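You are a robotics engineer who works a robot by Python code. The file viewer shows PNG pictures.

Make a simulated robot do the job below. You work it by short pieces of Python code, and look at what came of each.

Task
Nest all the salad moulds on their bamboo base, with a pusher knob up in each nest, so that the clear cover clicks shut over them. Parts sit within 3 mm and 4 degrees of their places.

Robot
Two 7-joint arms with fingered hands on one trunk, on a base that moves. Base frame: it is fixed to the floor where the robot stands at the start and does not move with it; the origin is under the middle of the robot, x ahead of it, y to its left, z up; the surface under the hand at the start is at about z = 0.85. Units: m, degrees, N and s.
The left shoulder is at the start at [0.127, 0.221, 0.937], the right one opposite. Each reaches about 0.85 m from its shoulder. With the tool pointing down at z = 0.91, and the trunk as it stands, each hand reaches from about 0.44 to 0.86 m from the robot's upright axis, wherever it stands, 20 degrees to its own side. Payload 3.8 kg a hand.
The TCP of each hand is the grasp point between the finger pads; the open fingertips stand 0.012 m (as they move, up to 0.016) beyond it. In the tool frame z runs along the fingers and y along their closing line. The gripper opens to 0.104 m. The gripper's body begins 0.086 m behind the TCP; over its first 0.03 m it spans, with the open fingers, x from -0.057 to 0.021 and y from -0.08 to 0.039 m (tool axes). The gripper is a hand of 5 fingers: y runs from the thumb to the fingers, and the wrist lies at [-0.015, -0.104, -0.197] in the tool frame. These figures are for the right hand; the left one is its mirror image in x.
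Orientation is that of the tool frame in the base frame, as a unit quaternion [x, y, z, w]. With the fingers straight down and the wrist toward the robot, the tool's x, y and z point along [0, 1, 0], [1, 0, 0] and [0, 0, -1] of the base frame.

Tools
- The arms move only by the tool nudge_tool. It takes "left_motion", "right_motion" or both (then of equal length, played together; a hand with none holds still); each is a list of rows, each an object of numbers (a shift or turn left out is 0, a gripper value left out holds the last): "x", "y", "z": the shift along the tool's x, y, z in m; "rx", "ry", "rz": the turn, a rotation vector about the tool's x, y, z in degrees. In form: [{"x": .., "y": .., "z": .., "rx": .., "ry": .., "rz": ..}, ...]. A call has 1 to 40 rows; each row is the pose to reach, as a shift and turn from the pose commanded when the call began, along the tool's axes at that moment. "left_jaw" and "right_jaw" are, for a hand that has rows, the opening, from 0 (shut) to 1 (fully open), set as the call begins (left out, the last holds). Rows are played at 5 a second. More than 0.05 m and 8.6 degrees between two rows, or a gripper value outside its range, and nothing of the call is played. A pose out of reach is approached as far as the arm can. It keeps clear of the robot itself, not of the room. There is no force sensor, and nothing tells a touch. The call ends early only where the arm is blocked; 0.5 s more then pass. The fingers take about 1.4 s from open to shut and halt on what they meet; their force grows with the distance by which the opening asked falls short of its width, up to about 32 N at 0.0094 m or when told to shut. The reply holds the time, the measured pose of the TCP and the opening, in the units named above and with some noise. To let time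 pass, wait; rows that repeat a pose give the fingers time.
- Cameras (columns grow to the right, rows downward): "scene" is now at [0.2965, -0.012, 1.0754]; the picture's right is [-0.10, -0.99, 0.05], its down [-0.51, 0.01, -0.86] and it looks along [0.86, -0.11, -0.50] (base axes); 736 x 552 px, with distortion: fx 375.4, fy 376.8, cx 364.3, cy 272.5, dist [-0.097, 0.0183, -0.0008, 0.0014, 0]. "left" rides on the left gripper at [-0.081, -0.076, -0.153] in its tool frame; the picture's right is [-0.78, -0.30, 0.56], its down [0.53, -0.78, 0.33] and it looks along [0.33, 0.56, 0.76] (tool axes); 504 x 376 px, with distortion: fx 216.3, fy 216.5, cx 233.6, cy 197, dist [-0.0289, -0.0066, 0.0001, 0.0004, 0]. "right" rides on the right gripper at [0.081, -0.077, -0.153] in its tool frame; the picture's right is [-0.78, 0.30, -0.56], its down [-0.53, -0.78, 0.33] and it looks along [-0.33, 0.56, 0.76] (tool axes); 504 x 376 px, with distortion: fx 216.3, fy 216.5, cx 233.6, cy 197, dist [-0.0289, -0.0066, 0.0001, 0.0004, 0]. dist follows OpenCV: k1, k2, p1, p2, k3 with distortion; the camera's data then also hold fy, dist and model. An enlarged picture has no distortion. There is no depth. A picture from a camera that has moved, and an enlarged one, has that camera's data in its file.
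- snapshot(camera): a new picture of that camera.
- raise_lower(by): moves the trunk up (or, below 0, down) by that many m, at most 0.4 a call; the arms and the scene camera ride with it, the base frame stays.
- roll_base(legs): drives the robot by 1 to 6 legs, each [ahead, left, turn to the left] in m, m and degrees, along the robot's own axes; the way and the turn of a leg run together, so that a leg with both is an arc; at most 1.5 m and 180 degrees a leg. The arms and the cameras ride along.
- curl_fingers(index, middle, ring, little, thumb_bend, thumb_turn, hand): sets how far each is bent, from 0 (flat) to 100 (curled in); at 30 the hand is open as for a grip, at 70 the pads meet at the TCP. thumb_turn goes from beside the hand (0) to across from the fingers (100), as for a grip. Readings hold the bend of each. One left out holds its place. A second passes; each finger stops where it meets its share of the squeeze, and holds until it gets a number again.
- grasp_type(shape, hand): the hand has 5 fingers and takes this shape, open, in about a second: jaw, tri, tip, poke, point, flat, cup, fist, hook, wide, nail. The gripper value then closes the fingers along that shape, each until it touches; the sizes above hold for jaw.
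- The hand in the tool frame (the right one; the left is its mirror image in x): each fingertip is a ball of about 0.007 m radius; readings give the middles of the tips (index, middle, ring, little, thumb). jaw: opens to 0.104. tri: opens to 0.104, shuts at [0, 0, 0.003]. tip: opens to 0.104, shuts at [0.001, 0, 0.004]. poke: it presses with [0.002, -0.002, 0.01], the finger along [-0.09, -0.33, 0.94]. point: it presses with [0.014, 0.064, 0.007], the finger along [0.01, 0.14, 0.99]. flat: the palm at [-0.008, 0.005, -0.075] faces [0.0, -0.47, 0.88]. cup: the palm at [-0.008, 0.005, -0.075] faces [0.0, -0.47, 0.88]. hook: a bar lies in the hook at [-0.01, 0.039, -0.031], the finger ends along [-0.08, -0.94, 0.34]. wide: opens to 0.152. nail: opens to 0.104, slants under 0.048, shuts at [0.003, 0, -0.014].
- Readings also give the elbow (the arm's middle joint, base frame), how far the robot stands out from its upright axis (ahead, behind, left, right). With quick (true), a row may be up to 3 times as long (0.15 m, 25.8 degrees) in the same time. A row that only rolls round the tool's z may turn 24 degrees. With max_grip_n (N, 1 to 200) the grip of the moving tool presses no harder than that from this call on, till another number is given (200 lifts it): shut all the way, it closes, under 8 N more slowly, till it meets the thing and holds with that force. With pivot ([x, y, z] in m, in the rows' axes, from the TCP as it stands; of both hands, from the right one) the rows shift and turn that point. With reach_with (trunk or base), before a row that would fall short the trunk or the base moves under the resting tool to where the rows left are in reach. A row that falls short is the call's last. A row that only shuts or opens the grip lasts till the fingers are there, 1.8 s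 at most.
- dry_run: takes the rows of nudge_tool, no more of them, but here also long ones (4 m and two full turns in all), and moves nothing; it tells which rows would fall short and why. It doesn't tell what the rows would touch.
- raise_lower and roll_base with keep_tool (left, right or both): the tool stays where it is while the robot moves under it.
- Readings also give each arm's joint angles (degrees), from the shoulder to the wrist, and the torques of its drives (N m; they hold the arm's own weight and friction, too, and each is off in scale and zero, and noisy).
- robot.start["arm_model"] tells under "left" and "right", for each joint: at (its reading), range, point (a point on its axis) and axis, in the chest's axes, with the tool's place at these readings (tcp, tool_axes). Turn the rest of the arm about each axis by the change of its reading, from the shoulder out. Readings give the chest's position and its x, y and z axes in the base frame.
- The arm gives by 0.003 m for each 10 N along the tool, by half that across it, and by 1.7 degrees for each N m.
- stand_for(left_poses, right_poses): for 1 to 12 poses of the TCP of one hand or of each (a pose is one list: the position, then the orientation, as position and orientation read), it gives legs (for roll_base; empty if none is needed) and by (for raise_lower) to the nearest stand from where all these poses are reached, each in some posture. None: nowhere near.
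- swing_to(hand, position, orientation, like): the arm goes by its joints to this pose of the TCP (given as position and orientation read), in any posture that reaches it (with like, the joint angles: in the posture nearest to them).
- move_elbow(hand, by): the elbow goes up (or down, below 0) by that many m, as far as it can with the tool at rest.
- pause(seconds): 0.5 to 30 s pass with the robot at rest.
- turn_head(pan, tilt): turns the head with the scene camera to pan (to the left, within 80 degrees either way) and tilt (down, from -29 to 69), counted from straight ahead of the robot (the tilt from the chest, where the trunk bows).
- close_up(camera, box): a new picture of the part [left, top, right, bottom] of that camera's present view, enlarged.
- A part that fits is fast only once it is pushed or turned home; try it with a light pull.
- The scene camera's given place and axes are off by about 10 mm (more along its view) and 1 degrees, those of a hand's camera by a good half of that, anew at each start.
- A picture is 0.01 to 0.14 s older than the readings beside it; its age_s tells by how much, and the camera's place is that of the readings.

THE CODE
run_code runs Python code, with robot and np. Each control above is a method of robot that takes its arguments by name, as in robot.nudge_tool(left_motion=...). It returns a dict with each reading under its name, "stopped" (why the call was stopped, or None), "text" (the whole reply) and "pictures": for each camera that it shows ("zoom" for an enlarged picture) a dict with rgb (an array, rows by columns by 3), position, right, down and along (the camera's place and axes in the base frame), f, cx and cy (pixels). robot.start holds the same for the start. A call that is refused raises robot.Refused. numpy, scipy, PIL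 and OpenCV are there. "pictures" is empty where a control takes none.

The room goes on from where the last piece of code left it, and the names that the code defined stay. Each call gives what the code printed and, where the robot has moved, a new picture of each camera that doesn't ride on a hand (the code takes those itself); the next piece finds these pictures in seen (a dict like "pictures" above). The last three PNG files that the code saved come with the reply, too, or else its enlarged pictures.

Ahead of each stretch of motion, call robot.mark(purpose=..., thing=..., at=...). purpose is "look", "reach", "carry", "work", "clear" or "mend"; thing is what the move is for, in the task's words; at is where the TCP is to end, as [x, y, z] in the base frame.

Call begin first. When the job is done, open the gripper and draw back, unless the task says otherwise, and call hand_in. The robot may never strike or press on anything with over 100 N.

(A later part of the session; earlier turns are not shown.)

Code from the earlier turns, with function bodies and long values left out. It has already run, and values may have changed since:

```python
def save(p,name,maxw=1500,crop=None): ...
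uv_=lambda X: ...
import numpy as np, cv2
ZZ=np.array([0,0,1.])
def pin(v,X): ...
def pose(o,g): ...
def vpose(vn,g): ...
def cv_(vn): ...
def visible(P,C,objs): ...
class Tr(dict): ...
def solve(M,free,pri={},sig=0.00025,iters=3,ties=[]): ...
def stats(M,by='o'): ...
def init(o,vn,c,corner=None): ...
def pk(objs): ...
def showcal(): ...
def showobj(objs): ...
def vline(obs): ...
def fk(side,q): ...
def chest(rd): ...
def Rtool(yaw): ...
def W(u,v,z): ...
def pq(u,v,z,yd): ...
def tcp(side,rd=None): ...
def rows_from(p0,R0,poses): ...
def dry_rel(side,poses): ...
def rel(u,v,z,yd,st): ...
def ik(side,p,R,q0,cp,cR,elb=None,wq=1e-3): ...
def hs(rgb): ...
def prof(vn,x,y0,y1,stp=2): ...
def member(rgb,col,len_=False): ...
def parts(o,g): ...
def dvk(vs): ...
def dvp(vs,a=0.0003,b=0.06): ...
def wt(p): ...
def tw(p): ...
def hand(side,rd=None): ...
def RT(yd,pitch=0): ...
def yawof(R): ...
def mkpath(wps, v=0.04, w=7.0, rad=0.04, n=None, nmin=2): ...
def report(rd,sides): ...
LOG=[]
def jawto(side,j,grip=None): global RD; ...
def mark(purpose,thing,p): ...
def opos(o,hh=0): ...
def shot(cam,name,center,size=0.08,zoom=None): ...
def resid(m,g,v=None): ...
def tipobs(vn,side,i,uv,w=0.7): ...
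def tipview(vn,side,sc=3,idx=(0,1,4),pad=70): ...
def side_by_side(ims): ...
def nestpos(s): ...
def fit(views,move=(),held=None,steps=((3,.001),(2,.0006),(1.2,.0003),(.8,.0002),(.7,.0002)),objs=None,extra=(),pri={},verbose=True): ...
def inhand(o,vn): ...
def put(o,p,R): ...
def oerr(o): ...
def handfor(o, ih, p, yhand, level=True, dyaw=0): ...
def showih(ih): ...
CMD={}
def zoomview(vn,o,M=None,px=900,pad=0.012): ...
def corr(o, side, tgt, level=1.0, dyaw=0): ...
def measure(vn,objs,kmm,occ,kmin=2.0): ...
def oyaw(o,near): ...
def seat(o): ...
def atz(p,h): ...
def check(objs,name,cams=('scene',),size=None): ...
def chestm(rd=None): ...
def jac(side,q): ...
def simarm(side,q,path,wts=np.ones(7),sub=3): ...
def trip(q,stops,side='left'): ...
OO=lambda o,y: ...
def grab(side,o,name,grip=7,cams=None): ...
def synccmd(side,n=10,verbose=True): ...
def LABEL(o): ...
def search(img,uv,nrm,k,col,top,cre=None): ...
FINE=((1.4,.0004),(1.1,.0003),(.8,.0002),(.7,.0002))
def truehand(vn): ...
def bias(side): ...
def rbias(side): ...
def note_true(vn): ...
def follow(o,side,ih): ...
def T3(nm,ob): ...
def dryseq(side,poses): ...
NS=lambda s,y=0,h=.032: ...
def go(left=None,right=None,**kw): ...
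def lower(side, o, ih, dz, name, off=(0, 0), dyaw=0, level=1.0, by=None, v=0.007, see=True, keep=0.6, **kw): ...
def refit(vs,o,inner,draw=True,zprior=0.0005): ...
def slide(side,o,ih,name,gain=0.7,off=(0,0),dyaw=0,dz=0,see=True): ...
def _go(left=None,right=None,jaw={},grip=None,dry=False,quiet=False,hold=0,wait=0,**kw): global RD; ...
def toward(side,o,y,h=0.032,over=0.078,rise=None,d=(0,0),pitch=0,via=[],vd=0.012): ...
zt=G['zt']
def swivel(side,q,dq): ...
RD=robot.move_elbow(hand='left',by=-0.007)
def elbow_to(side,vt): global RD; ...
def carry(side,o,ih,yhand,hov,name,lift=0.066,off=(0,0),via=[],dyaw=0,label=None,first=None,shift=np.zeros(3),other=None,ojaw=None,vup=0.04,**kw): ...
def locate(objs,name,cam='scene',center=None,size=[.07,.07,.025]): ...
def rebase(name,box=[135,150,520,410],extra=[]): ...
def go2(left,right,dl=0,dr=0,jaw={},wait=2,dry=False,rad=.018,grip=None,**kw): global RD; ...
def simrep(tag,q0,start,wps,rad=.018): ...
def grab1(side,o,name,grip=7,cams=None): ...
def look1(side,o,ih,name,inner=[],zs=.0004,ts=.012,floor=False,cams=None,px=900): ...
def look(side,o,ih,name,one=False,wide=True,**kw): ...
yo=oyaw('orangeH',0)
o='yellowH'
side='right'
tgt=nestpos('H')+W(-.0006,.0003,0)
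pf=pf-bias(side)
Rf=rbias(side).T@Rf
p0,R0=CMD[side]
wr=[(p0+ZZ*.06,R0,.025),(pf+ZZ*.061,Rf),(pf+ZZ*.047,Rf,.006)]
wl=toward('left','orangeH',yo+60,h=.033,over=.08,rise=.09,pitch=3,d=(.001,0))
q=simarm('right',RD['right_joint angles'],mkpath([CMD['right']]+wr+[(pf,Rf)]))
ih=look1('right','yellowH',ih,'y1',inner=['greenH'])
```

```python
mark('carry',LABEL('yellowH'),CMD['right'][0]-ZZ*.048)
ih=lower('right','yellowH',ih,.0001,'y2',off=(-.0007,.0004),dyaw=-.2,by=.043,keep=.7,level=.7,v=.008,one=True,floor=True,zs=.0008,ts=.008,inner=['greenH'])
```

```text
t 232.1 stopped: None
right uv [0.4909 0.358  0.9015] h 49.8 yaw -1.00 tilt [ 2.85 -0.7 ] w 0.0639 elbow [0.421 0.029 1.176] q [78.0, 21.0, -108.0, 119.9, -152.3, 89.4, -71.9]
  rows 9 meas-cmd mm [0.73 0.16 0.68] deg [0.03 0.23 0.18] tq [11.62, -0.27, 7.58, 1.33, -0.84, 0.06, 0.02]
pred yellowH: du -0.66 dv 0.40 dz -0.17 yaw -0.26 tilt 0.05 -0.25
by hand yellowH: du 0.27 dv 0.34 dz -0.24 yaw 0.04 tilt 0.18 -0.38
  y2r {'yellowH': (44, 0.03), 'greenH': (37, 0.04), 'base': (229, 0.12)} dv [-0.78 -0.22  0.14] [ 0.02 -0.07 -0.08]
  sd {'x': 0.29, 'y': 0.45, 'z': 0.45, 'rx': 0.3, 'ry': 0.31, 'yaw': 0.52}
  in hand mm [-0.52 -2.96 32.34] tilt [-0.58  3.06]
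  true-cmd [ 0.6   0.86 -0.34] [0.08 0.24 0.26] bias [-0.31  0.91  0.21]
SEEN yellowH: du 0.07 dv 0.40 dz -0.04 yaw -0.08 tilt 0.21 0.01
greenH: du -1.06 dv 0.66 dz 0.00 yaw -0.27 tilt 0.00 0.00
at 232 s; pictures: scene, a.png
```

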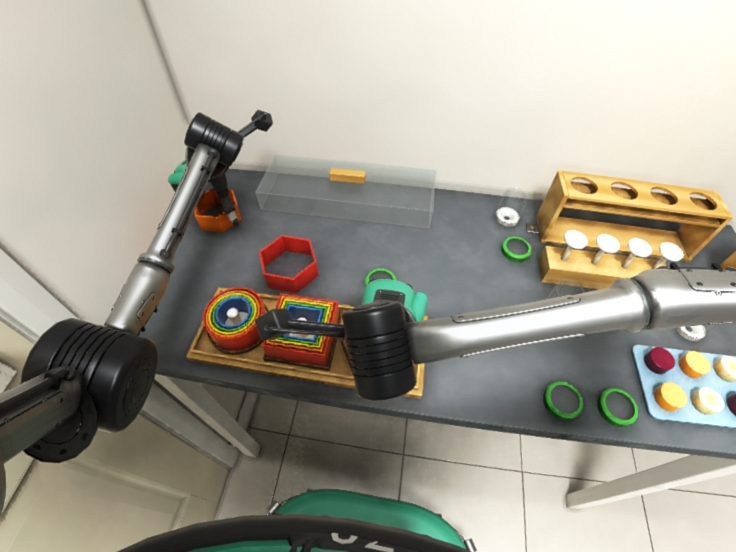

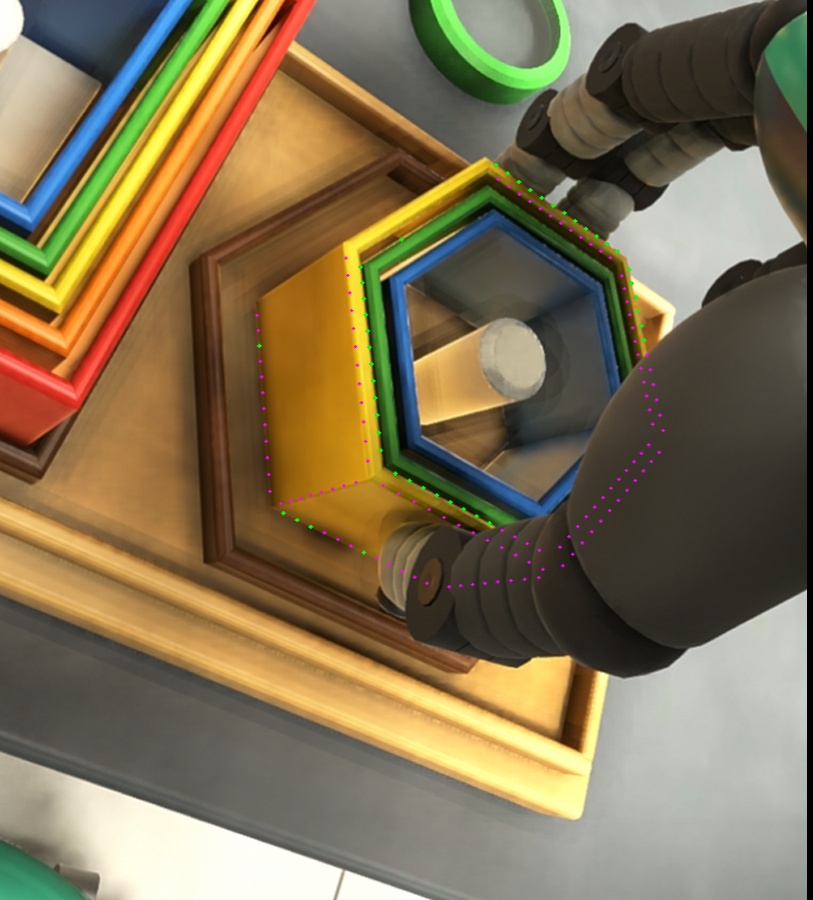

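```python
seat('yellowH')
mark('reach',LABEL('orangeH'),CMD['left'][0])
ih=grab1('left','orangeH','o0',cams=('left','scene'))
p0,R0=CMD['right']
for (u,v,y) in ((.52,.12,45),(.52,.12,35),(.52,.12,25),(.50,.15,35)):
    wr=[(atz(p0,.092),R0,.014),(W(u,v,zt+.10),RT(y,5))]
    print(u,v,y,end=' ');go(right=wr,dry=True)
    q=simarm('right',RD['right_joint angles'],mkpath([CMD['right']]+wr));print('   ',np.round(q[-1][0],1),np.round(q[-1][1],3))
```

```text
t 233.4 stopped: None
left uv [0.7256 0.7069 0.8861] h 34.4 yaw 61.11 tilt [1.53 2.67] w 0.0775 elbow [0.331 0.62  1.028] q [34.0, 14.2, -6.3, 73.0, -19.6, -84.4, 61.3]
  tips [[-0.0091, 0.0433, 0.0033], [0.0089, 0.0436, 0.0039], [0.0003, -0.0464, 0.0036]] [41.0, 42.0, 96.0, 97.0, 39.0, 99.0]
  o0l {'orangeH': (76, 0.06)} dv [-0.31  0.19  0.21] [-0.02 -0.05  0.  ]
  o0s {'orangeH': (83, 0.08)} dv [ 0.13  0.13 -0.27] [ 0. -0.  0.]
  sd {'x': 0.46, 'y': 0.25, 'z': 0.26, 'rx': 0.17, 'ry': 0.17, 'yaw': 0.23}
  in hand mm [-0.21 -3.   33.77] tilt [0.12 2.87]
orangeH [0.9391 0.3774 0.8517] [0.7253 0.7059] 1.03
orangeH: du 235.94 dv 348.40 dz -16.39 yaw 1.09 tilt -0.15 0.01
  true-cmd [-0.12 -0.4  -0.09] [ 0.04 -0.01 -0.14] bias [-0.28 -0.46 -0.84]
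0.52 0.12 45 {'right': 13} ['right hand would fall short: row 13 (row 13: joint 3, 7 at its end (1 is at the shoulder); short by 0.004 m and 1.0 degrees; another posture of the arm reaches the last pose; with reach_with the robot looks for a place from which the rows are in reach)']
    [ 104.7   82.7 -125.1  127.2 -103.4   28.9 -179.6] [ 0.208 -0.175  1.253]
0.52 0.12 35 {'right': 12} ['every row is in reach']
    [ 100.4   83.6 -121.4  131.  -122.8   31.8 -154.7] [ 0.204 -0.175  1.249]
0.52 0.12 25 {'right': 12} ['every row is in reach']
    [  96.4   83.  -118.3  134.2 -137.8   37.9 -133.7] [ 0.206 -0.175  1.247]
0.5 0.15 35 {'right': 12} ['every row is in reach']
    [  99.1   81.5 -121.7  136.1 -133.2   34.7 -142.8] [ 0.214 -0.173  1.249]
at 233 s; pictures: scene, a.png
```

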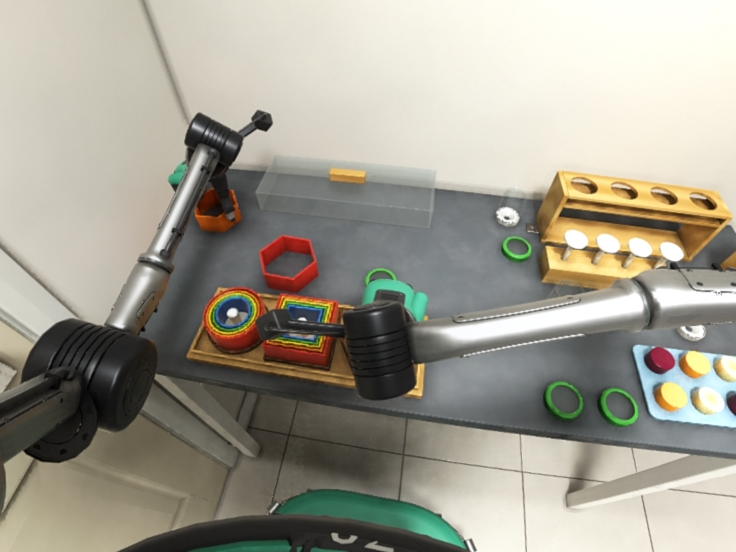

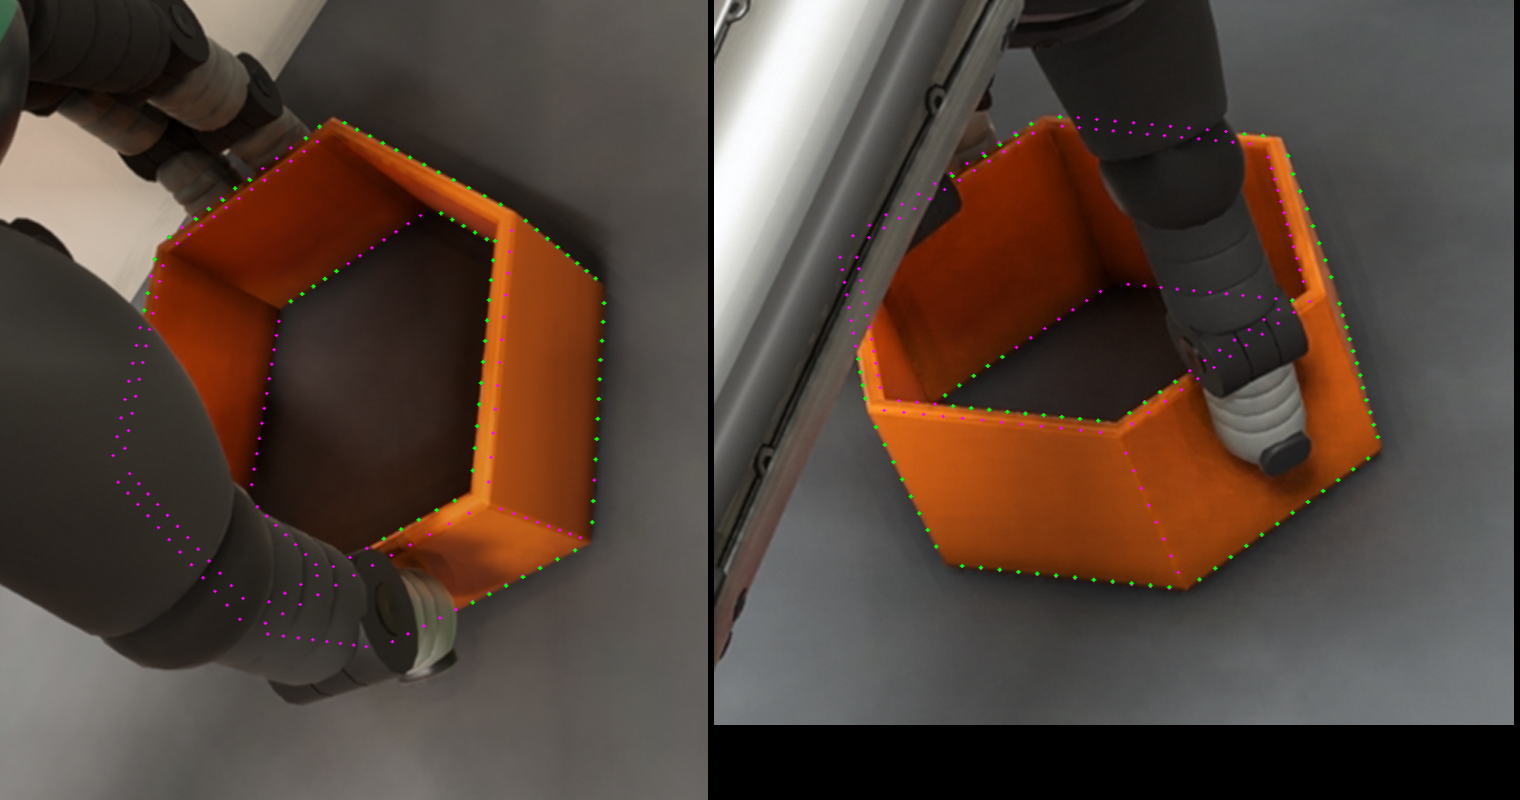

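```python
def campix(side,p,R,X):
    m=1 if side=='right' else -1
    c=p+R@np.array([m*.081,-.077,-.153]);r=R@np.array([-.78,m*.30,-m*.56]);d=R@np.array([-m*.53,-.78,.33]);a=R@np.array([-m*.33,.56,.76])
    D=np.array(X)-c;return np.c_[233.6+216.3*(D@r)/(D@a),197+216.5*(D@d)/(D@a)].round(),uv_(c).round(3)
X=[nestpos('H')+ZZ*.02,W(.426,.2876,zt+.016),W(.553,.2876,zt+.016),W(.426,.46,zt+.016),W(.426,.633,zt+.016)]
for (u,v,h,y) in ((.52,.12,.1,35),(.49,.12,.1,35),(.47,.12,.1,33),(.47,.13,.09,30),(.50,.14,.1,35)):
    px,c=campix('right',W(u,v,zt+h),RT(y,5),X);print(u,v,h,y,px.tolist(),c)
    go(right=[(atz(p0,.092),R0,.014),(W(u,v,zt+h),RT(y,5))],dry=True)
```

```text
0.52 0.12 0.1 35 [[70.0, 68.0], [19.0, 142.0], [150.0, 130.0], [-54.0, -7.0], [-117.0, -137.0]] [0.4   0.135 1.097]
{'right': 12} ['every row is in reach']
0.49 0.12 0.1 35 [[101.0, 71.0], [60.0, 138.0], [169.0, 128.0], [-9.0, 3.0], [-70.0, -117.0]] [0.37  0.135 1.097]
{'right': 12} ['every row is in reach']
0.47 0.12 0.1 33 [[111.0, 72.0], [77.0, 138.0], [177.0, 125.0], [2.0, 6.0], [-66.0, -114.0]] [0.35  0.139 1.097]
{'right': 12} ['every row is in reach']
0.47 0.13 0.09 30 [[106.0, 71.0], [74.0, 144.0], [177.0, 125.0], [-18.0, 1.0], [-106.0, -136.0]] [0.352 0.155 1.087]
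{'right': 12} ['every row is in reach']
0.5 0.14 0.1 35 [[99.0, 85.0], [56.0, 157.0], [170.0, 141.0], [-15.0, 15.0], [-78.0, -110.0]] [0.38  0.155 1.097]
{'right': 12} ['every row is in reach']
at 233 s; pictures: scene
```

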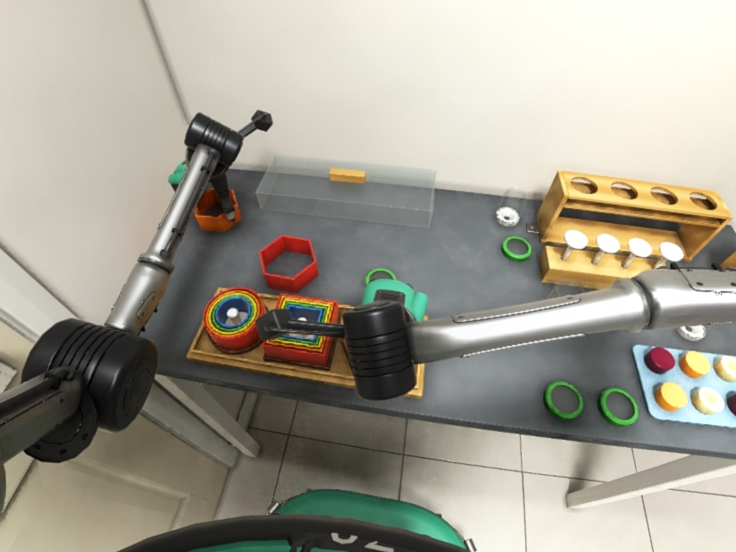

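```python
o='orangeH';side='left'
tgt=nestpos('H')+W(0,.0002,0);pf,Rf=handfor(o,ih,tgt,RT(0,3));pf=pf-bias(side);Rf=rbias(side).T@Rf;p0,R0=CMD[side]
wl=[(p0+ZZ*.07,R0,.025),(pf+ZZ*.061,Rf),(pf+ZZ*.047,Rf,.006)]
p0,R0=CMD['right'];wr=[(atz(p0,.092),R0,.014),(W(.50,.135,zt+.10),RT(35,5))]
def go3(left,right,dl=0,dr=0,**kw):
    # as go2, but each arm keeps its own pace and rests when it has arrived
    global RD
    D={'left':left,'right':right};dd={'left':dl,'right':dr};rad=kw.get('rad',[.018,.012]);jaw=kw.get('jaw',{});wait=kw.get('wait',2)
    paths={s:[CMD[s]]*dd[s]+mkpath([CMD[s]]+D[s],rad=rad) for s in D};N=max(len(x) for x in paths.values())
    for s in D: paths[s]=paths[s]+paths[s][-1:]*(N-len(paths[s]))
    E=np.array([a[1] for a in simarm('left',RD['left_joint angles'],paths['left'],sub=2)]);near=(E[:,0]<.39)&(E[:,2]<1.10)
    if near.any() and E[near,1].max()>.685: raise RuntimeError(f'left elbow would go to {E[near,1].max():.3f}')
    def pts(s,p,R):
        m=1 if s=='right' else -1
        return np.array([p+R@np.array([m*a[0],a[1],a[2]]) for a in ([0,0,0],[0,.06,-.02],[0,-.06,-.02],[-.02,0,-.09],[-.015,-.104,-.197],[.081,-.077,-.153])])
    dm=[np.linalg.norm(pts('left',*a)[:,None]-pts('right',*b)[None],axis=2).min() for a,b in zip(paths['left'],paths['right'])]
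    print('rows',N,'min hand distance',np.round(dm,2))
    if min(dm)<.11: raise RuntimeError('hands too close')
    args={s+'_motion':rows_from(*CMD[s],[CMD[s]]*wait+paths[s]) for s in D}
    r=robot.dry_run(**args)
    if 'fall short' in r['text']: raise RuntimeError(r['text'])
    for s,j in jaw.items(): args[s+'_jaw']=float(j)
    RD=robot.nudge_tool(**args);LOG.append(RD['text'])
    for s,wp in D.items(): CMD[s]=(np.array(wp[-1][0]),wp[-1][1])
    report(RD,D)
    if RD['stopped']: raise RuntimeError(RD['stopped'])
mark('carry',LABEL('orangeH'),pf)
go3(wl,wr,dl=2,jaw={'right':.82})
ih=look1('left','orangeH',ih,'o1',inner=['yellowH'],cams=('left','right'),px=750)
```

```text
rows 21 min hand distance [0.31 0.3  0.31 0.31 0.33 0.36 0.35 0.34 0.32 0.31 0.29 0.26 0.24 0.22 0.18 0.15 0.14 0.14 0.13 0.13 0.13]
t 239.3 stopped: None
left uv [0.49   0.3577 0.9491] h 97.4 yaw -0.09 tilt [3.11 0.12] w 0.0743 elbow [0.203 0.594 0.97 ] q [7.2, 11.8, -43.8, 131.9, -16.9, -98.3, 40.8]
right uv [0.501  0.1361 0.9525] h 100.8 yaw 35.02 tilt [4.2  2.94] w 0.0838 elbow [ 0.199 -0.177  1.248] q [98.2, 84.4, -120.6, 135.5, -129.7, 33.6, -148.3]
pred orangeH: du 0.00 dv 0.20 dz 47.00 yaw 0.00 tilt 0.00 0.00
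by hand orangeH: du -0.08 dv -0.64 dz 46.61 yaw -0.07 tilt -0.13 0.10
  o1l {'yellowH': (48, 0.07), 'orangeH': (100, 0.03), 'base': (298, 0.12)} dv [ 0.15 -0.1   0.33] [ 0.03  0.06 -0.15]
  o1r {'yellowH': (52, 0.08), 'orangeH': (99, 0.18), 'base': (270, 0.05)} dv [-0.12 -0.32  0.4 ] [ 0.   -0.05 -0.03]
  sd {'x': 0.17, 'y': 0.12, 'z': 0.18, 'rx': 0.18, 'ry': 0.15, 'yaw': 0.25}
  in hand mm [-1.42 -3.05 33.26] tilt [1.54 2.98]
  true-cmd [-0.3  -1.11 -1.66] [-0.07 -0.21 -0.13] bias [-0.24 -0.43 -0.8 ]
SEEN orangeH: du -0.02 dv -1.75 dz 46.69 yaw 0.09 tilt -0.04 1.57
yellowH: du 0.11 dv 0.48 dz 0.00 yaw 0.21 tilt 0.00 0.00
at 239 s; pictures: scene, a.png
```

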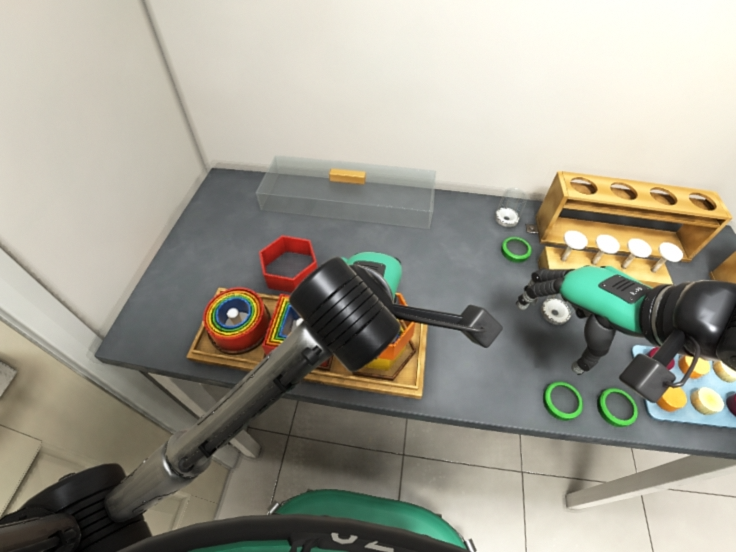

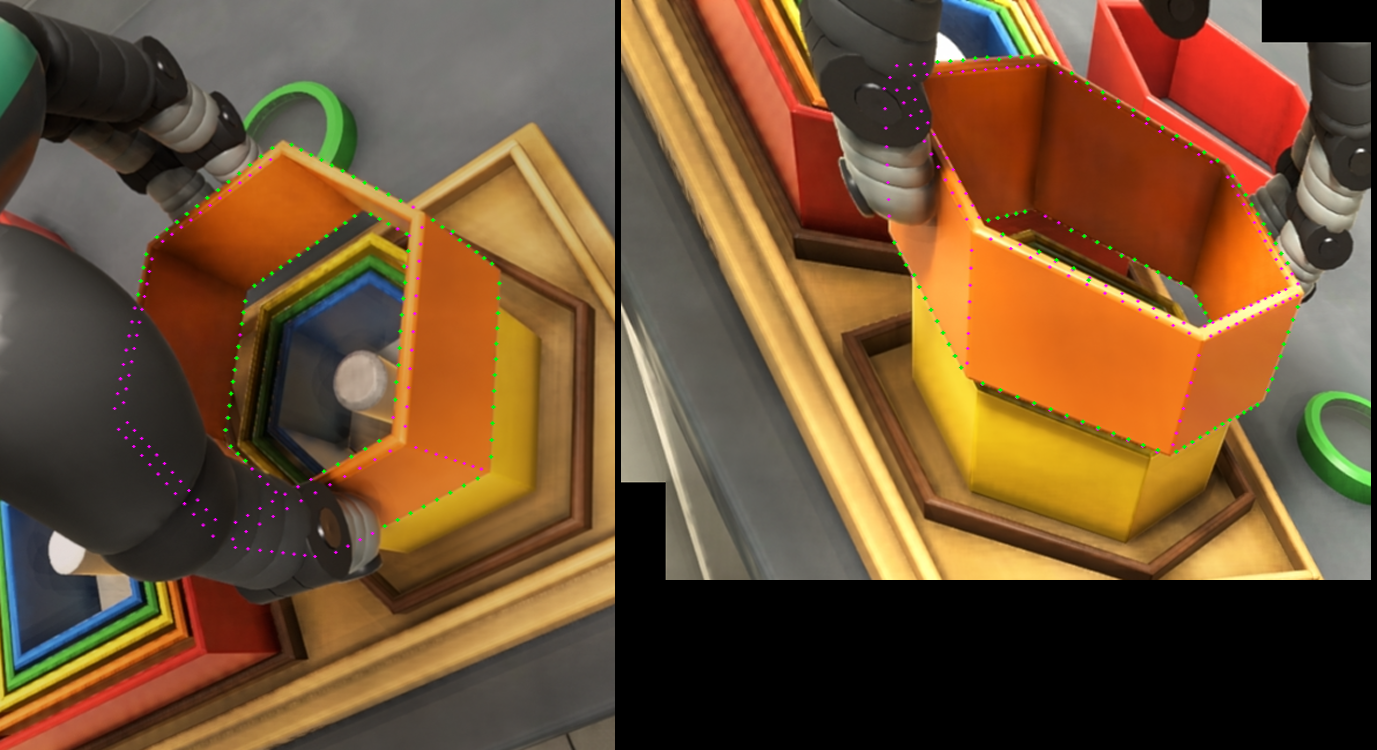

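```python
mark('carry',LABEL('orangeH'),CMD['left'][0]-ZZ*.047)
ih=lower('left','orangeH',ih,.0001,'o2',off=(0,.0002),dyaw=0,by=.043,keep=.6,level=.9,v=.008,one=True,floor=True,zs=.001,ts=.01,inner=['yellowH'],cams=('left','right'),px=750)
```

```text
t 241.6 stopped: None
left uv [0.4908 0.3592 0.9033] h 51.6 yaw -0.28 tilt [2.8  1.29] w 0.0785 elbow [0.185 0.607 0.97 ] q [3.9, 14.3, -44.9, 127.2, -18.7, -91.1, 43.7]
  rows 9 meas-cmd mm [-0.09  0.08  0.38] deg [-0.15 -0.01 -0.05] tq [5.68, -2.8, 1.63, 6.46, -0.51, 0.68, 0.02]
pred orangeH: du -0.04 dv 0.63 dz 0.64 yaw 0.04 tilt 0.13 0.05
by hand orangeH: du -0.51 dv 0.78 dz 0.53 yaw 0.18 tilt 0.27 0.18
  o2l {'yellowH': (48, 0.04), 'orangeH': (73, 0.05), 'base': (227, 0.09)} dv [ 0.22 -0.23 -0.98] [-0.05  0.05 -0.14]
  o2r {'yellowH': (68, 0.07), 'orangeH': (85, 0.12), 'base': (196, 0.11)} dv [-0.55 -0.36  0.79] [-0.03 -0.04 -0.  ]
  sd {'x': 0.19, 'y': 0.14, 'z': 0.19, 'rx': 0.22, 'ry': 0.17, 'yaw': 0.25}
  in hand mm [-0.81 -2.96 33.56] tilt [1.06 2.67]
  true-cmd [-0.56 -0.22 -1.05] [-0.13  0.07  0.06] bias [-0.2  -0.41 -0.85]
SEEN orangeH: du -0.33 dv 1.36 dz 0.11 yaw 0.18 tilt -0.03 -0.25
yellowH: du -0.31 dv 2.06 dz 0.00 yaw -0.27 tilt 0.00 0.00
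at 242 s; pictures: scene, a.png
```

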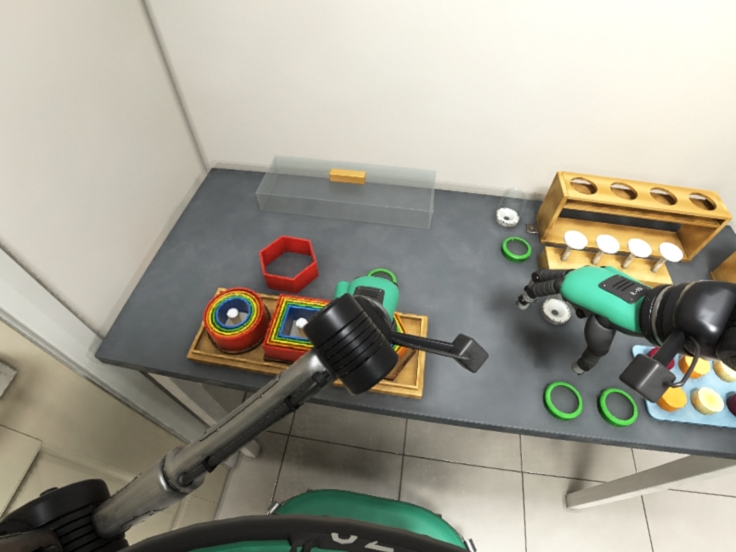

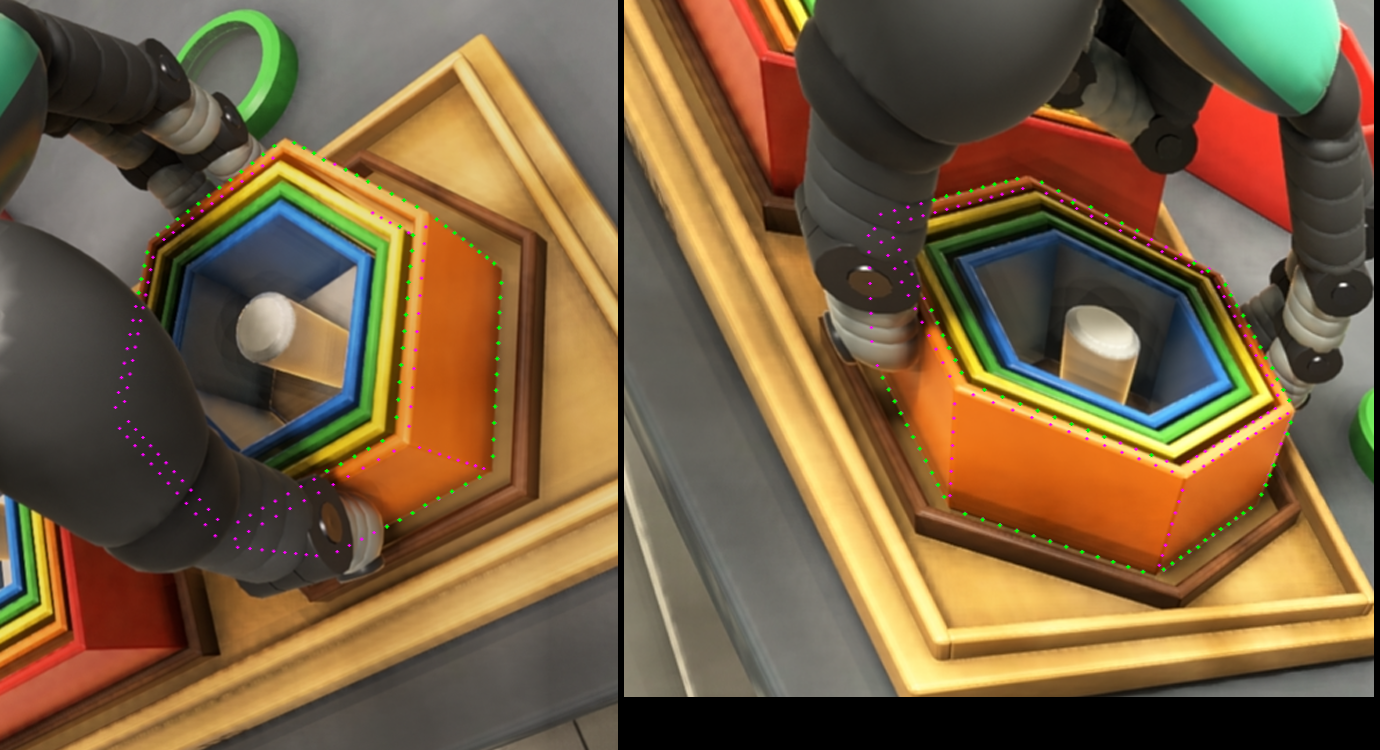

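```python
M=refit(['o2l','o2r'],'orangeH',['yellowH','greenH','blueH','pushH'])
ih=inhand('orangeH','o2l')
```

```text
o2l {'yellowH': (48, 0.04), 'greenH': (39, 0.04), 'orangeH': (73, 0.04), 'blueH': (45, 0.05), 'pushH': (23, 0.05), 'base': (224, 0.08)} dv [ 0.01 -0.15 -1.05] [-0.03  0.09 -0.15]
  o2r {'yellowH': (68, 0.05), 'greenH': (72, 0.04), 'orangeH': (85, 0.12), 'blueH': (66, 0.05), 'pushH': (29, 0.06), 'base': (196, 0.07)} dv [-0.56 -0.52  0.59] [-0.05 -0.02 -0.02]
  sd {'x': 0.18, 'y': 0.14, 'z': 0.19, 'rx': 0.2, 'ry': 0.15, 'yaw': 0.25}
yellowH: du -0.29 dv 2.16 dz 0.00 yaw -0.29 tilt 0.00 0.00
greenH: du -1.15 dv 0.94 dz 0.00 yaw -0.37 tilt 0.00 0.00
blueH: du -0.94 dv 0.63 dz 0.00 yaw -0.85 tilt 0.00 0.00
pushH: du -0.75 dv 0.28 dz 0.00 yaw -1.34 tilt 0.00 0.00
orangeH: du -0.36 dv 1.36 dz 0.17 yaw 0.19 tilt -0.04 -0.18
at 242 s; pictures: none, as the robot has not moved
```

```python
mark('carry',LABEL('orangeH'),CMD['left'][0]+W(.0002,-.0017,0))
slide('left','orangeH',ih,'o3',gain=.9,off=(-.0002,-.0006),see=False)
ih=look1('left','orangeH',ih,'o3',floor=True,zs=.0005,ts=.008,inner=['yellowH','greenH','blueH'],cams=('left','right'),px=750)
```

```text
t 242.5 stopped: None
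left uv [0.4909 0.358  0.9021] h 50.4 yaw -0.28 tilt [2.8  1.29] w 0.0785 elbow [0.188 0.608 0.966] q [4.2, 13.9, -45.0, 126.7, -18.7, -91.2, 43.7]
  rows 3 meas-cmd mm [-0.15  0.59 -0.82] deg [-0.15 -0.01  0.14] tq [6.25, -3.08, 1.45, 6.27, -0.51, 0.63, 0.0]
pred orangeH: du 0.23 dv -0.52 dz 0.30 yaw -0.11 tilt -0.14 -0.35
by hand orangeH: du 0.82 dv -0.65 dz 0.30 yaw 0.19 tilt -0.04 -0.31
  o3l {'yellowH': (47, 0.02), 'greenH': (37, 0.04), 'orangeH': (73, 0.04), 'blueH': (42, 0.07), 'base': (224, 0.08)} dv [-0.07 -0.31  0.14] [ 0.02  0.12 -0.15]
  o3r {'yellowH': (55, 0.05), 'greenH': (70, 0.04), 'orangeH': (75, 0.09), 'blueH': (67, 0.05), 'base': (198, 0.09)} dv [-0.6  -0.37  0.62] [-0.04 -0.03  0.  ]
  sd {'x': 0.18, 'y': 0.14, 'z': 0.19, 'rx': 0.22, 'ry': 0.16, 'yaw': 0.26}
  in hand mm [-0.84 -3.04 33.44] tilt [1.22 2.76]
  true-cmd [ 0.6  -0.38 -1.25] [-0.15  0.1   0.22] bias [-0.13 -0.28 -1.16]
SEEN orangeH: du 0.87 dv -0.62 dz 0.03 yaw 0.05 tilt 0.08 -0.07
yellowH: du 0.44 dv 0.84 dz 0.00 yaw -0.15 tilt 0.00 0.00
greenH: du -1.05 dv 0.88 dz 0.00 yaw -0.31 tilt 0.00 0.00
blueH: du -0.92 dv 0.64 dz 0.00 yaw -0.92 tilt 0.00 0.00
at 243 s; pictures: scene, a.png
```

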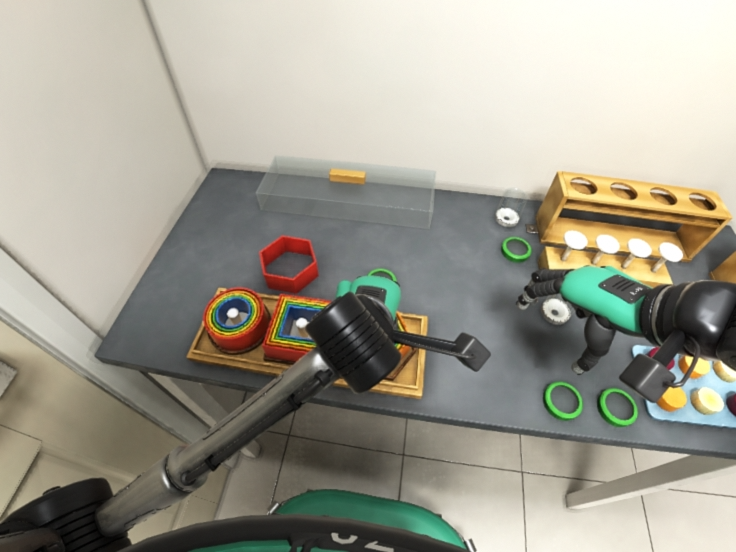

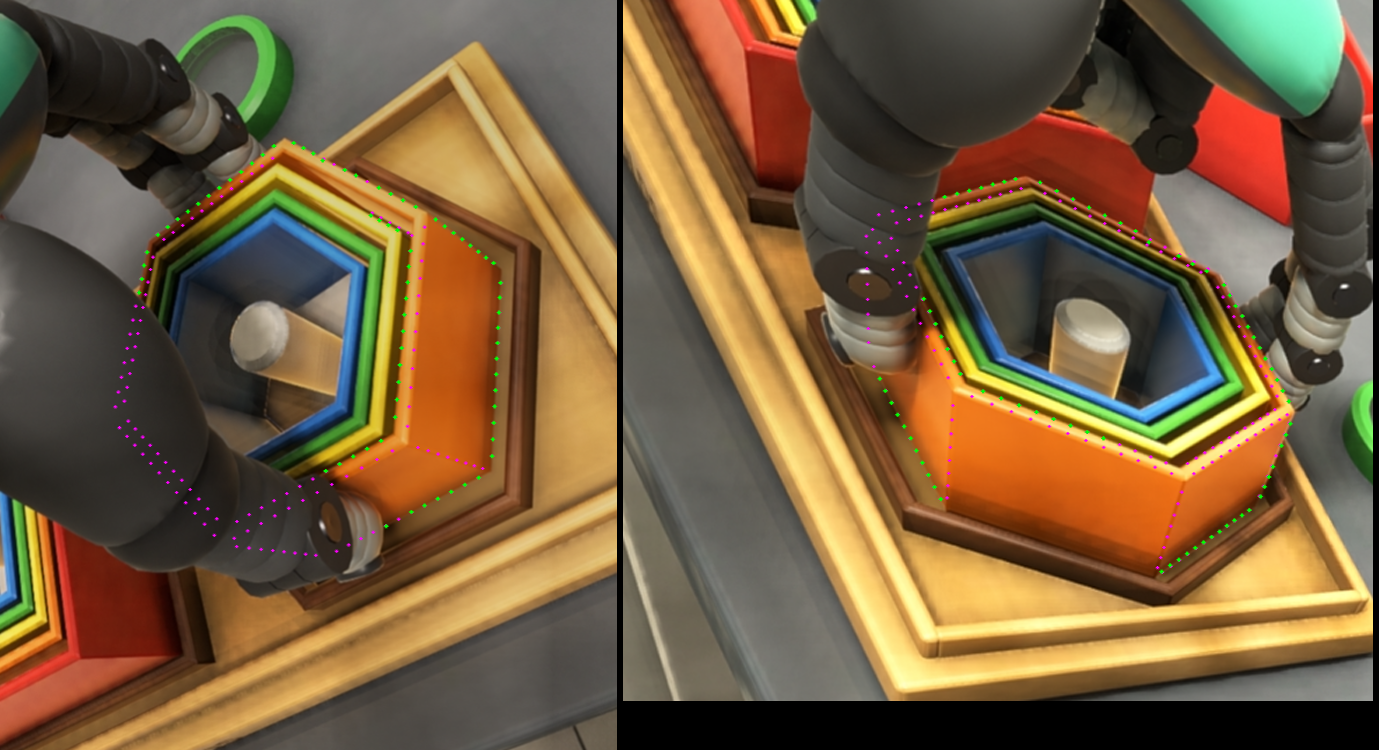

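```python
seat('orangeH')
yr=oyaw('redH',0)
for via in ([],[(W(.565,.43,zt+.09),RT(12,2))]):
    wps=toward('left','redH',yr,h=.0345,over=.084,rise=.092,pitch=2,d=(.001,0),via=via)
    q1=simrep('go',RD['left_joint angles'],CMD['left'],wps,rad=[.018]+[.1]*len(via)+[.014])
wps=toward('left','redH',yr,h=.0345,over=.084,rise=.092,pitch=2,d=(.001,0))
mark('reach',LABEL('redH'),wps[-1][0])
go(left=wps,jaw={'left':1.0},wait=2,rad=[.018,.014])
shot('left','r_l',opos('redH',.02),[.09,.09,.03]);M=fit(['r_l'],move=['redH'],steps=((3,.001),(2,.0006))+FINE);showobj(['redH']);showih(inhand('redH','r_l'));print(RD['left_fingertips'])
M2,vs=check(['orangeH','yellowH','greenH','blueH'],'cH4',size=[.07,.08,.025])
save(side_by_side([zoomview('r_l','redH',M,700,pad=.03),zoomview('cH4s','orangeH',M2,700,pad=.02)]),'a',1500)
```

```text
go rows 15 [  8.5  25.3 -15.1 113.   13.8 -73.6  21.1] [0.215 0.672 0.993] max [0.229 0.674 0.998] maxJ4 131.1 J6 -97.3
go rows 15 [  8.2  24.3 -14.4 113.   13.3 -73.8  20.1] [0.214 0.667 0.991] max [0.228 0.669 0.995] maxJ4 130.3 J6 -98.2
t 247.6 stopped: None
left uv [0.6185 0.5286 0.886 ] h 34.3 yaw -3.76 tilt [2.17 0.27] w 0.1009 elbow [0.213 0.674 0.994] q [8.4, 25.8, -15.7, 112.9, 13.7, -73.0, 21.4]
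  rows 15 meas-cmd mm [ 0.63  0.67 -1.35] deg [ 0.36 -0.21 -0.21] tq [8.66, 2.13, 3.72, 6.54, -0.38, 0.9, 0.08]
  r_l {'redH': (83, 0.05), 'base': (47, 0.25)} dv [ 0.65  0.09 -0.42] [-0.06  0.01 -0.05]
redH [0.7713 0.2536 0.8517] [0.6171 0.5277] -3.56
  in hand mm [-0.21 -2.06 33.87] tilt [0.33 1.98]
[[-0.0087, 0.0542, 0.0042], [0.0077, 0.0593, 0.0033], [0.0247, -0.0072, -0.0541], [0.0365, -0.0088, -0.0617], [0.0008, -0.0595, 0.002]]
  cH4s {'yellowH': (73, 0.02), 'greenH': (72, 0.04), 'orangeH': (104, 0.11), 'blueH': (83, 0.04), 'base': (297, 0.04)} dv [ 0.03 -0.08  0.17] [0.   0.   0.01]
orangeH: du 0.88 dv -0.99 dz 0.00 yaw -0.04 tilt 0.00 0.00
yellowH: du 0.43 dv 0.57 dz 0.00 yaw -0.00 tilt 0.00 0.00
greenH: du -1.09 dv 0.65 dz 0.00 yaw 0.09 tilt 0.00 0.00
blueH: du -1.01 dv 0.38 dz 0.00 yaw -0.66 tilt 0.00 0.00
at 248 s; pictures: scene, a.png
```

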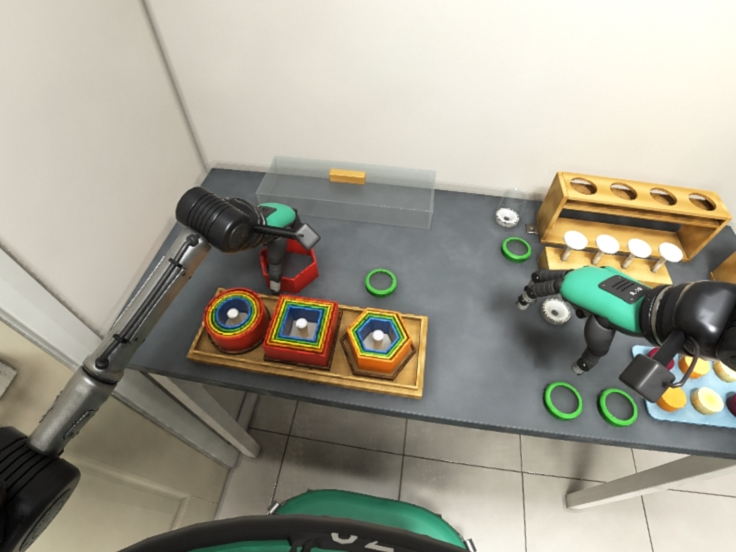

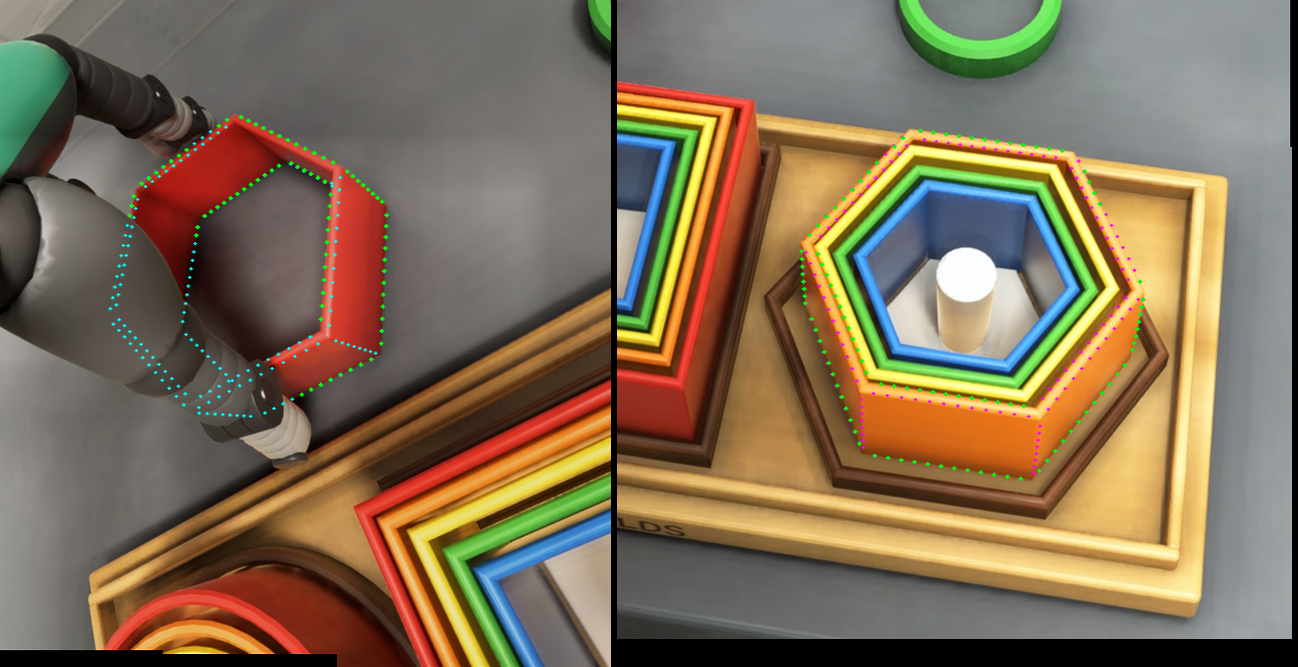

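```python
ih=grab1('left','redH','r0',grip=9,cams=('left','scene'))
```

```text
t 248.5 stopped: None
left uv [0.6187 0.5285 0.8861] h 34.4 yaw -3.76 tilt [2.17 0.27] w 0.0936 elbow [0.214 0.676 0.995] q [8.5, 25.7, -15.7, 112.9, 13.7, -73.1, 21.5]
  tips [[-0.008, 0.0518, 0.0042], [0.0094, 0.0495, 0.0036], [-0.0008, -0.057, 0.0024]] [33.0, 38.0, 95.0, 96.0, 32.0, 98.0]
  r0l {'redH': (85, 0.08), 'base': (49, 0.2)} dv [ 0.77  0.19 -0.13] [-0.09  0.04 -0.03]
  r0s {'redH': (101, 0.04), 'base': (19, 0.03)} dv [ 0.07  0.2  -0.01] [ 0.02  0.01 -0.  ]
  sd {'x': 0.21, 'y': 0.14, 'z': 0.23, 'rx': 0.18, 'ry': 0.13, 'yaw': 0.2}
  in hand mm [-0.1  -3.46 33.65] tilt [0.34 1.96]
redH [0.7701 0.2544 0.8516] [0.6157 0.5279] -4.09
redH: du 126.34 dv 170.38 dz -16.52 yaw -4.02 tilt 0.04 0.01
  true-cmd [ 0.06 -0.24 -2.04] [ 0.29  0.02 -0.21] bias [-0.14 -0.34 -1.24]
at 249 s; pictures: scene, a.png
```

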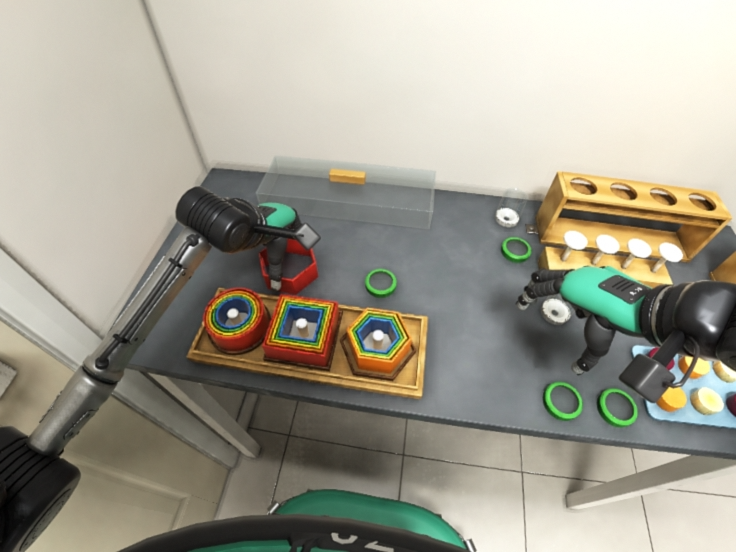

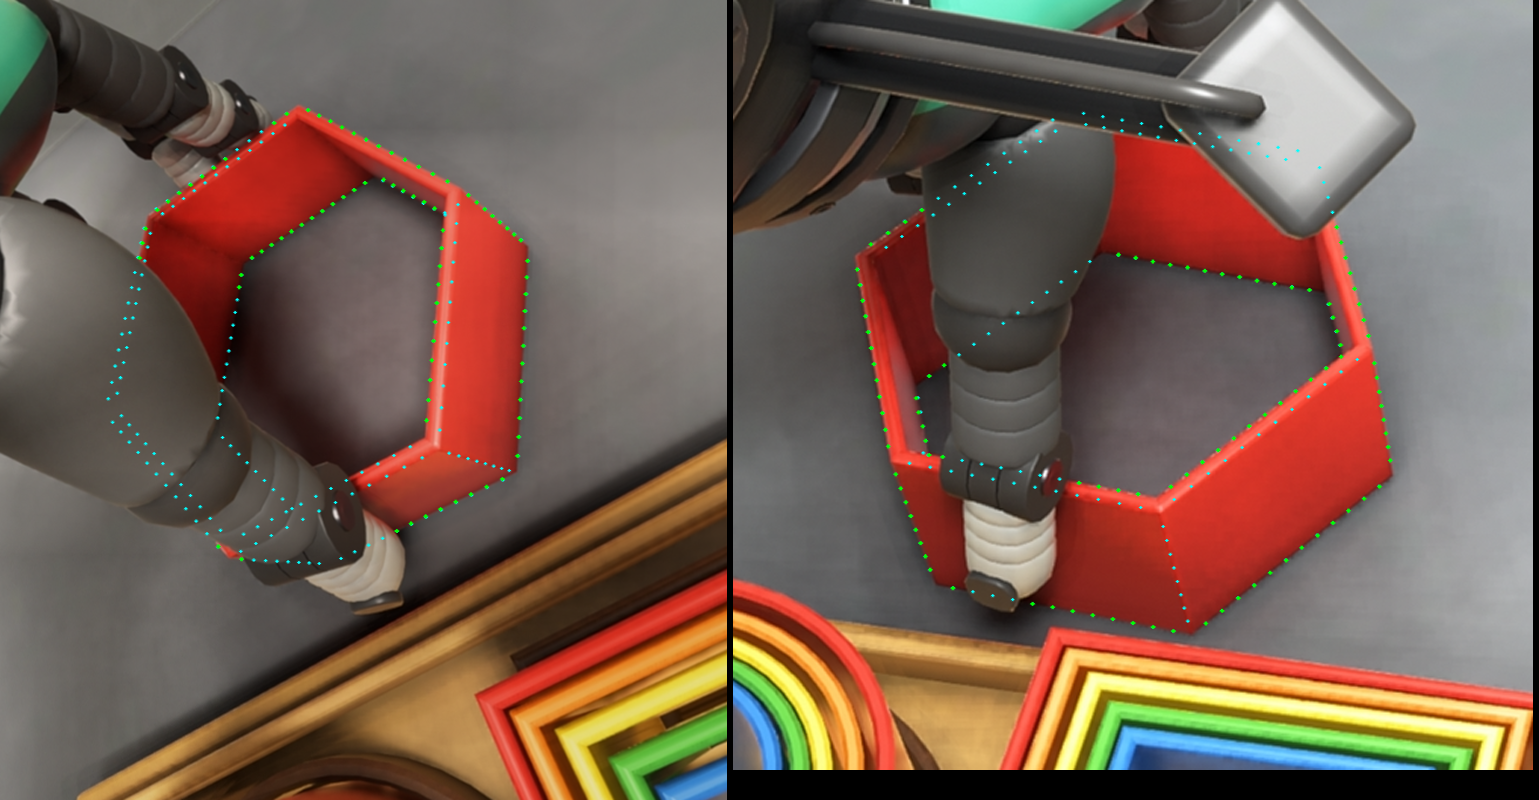

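```python
ih=grab1('left','redH','r0',grip=11,cams=('left','scene'))
```

```text
t 249.2 stopped: None
left uv [0.6185 0.5286 0.8863] h 34.6 yaw -3.76 tilt [2.17 0.27] w 0.0925 elbow [0.214 0.676 0.995] q [8.4, 25.7, -15.7, 112.9, 13.7, -73.1, 21.5]
  tips [[-0.0076, 0.0513, 0.0052], [0.0093, 0.0475, 0.004], [-0.0002, -0.0511, 0.0041]] [35.0, 38.0, 97.0, 98.0, 34.0, 98.0]
  r0l {'redH': (86, 0.06), 'base': (49, 0.22)} dv [ 0.72  0.23 -0.17] [-0.05  0.02 -0.04]
  r0s {'redH': (102, 0.03), 'base': (19, 0.03)} dv [ 0.04  0.07 -0.05] [ 0.01  0.01 -0.  ]
  sd {'x': 0.2, 'y': 0.14, 'z': 0.23, 'rx': 0.18, 'ry': 0.13, 'yaw': 0.2}
  in hand mm [-0.21 -2.29 33.88] tilt [0.32 1.99]
redH [0.771  0.2538 0.8516] [0.6168 0.5277] -3.52
redH: du 127.44 dv 170.20 dz -16.48 yaw -3.45 tilt 0.01 -0.02
  true-cmd [-0.03 -0.24 -1.81] [ 0.29 -0.03 -0.21] bias [-0.06 -0.43 -1.32]
at 249 s; pictures: scene, a.png
```

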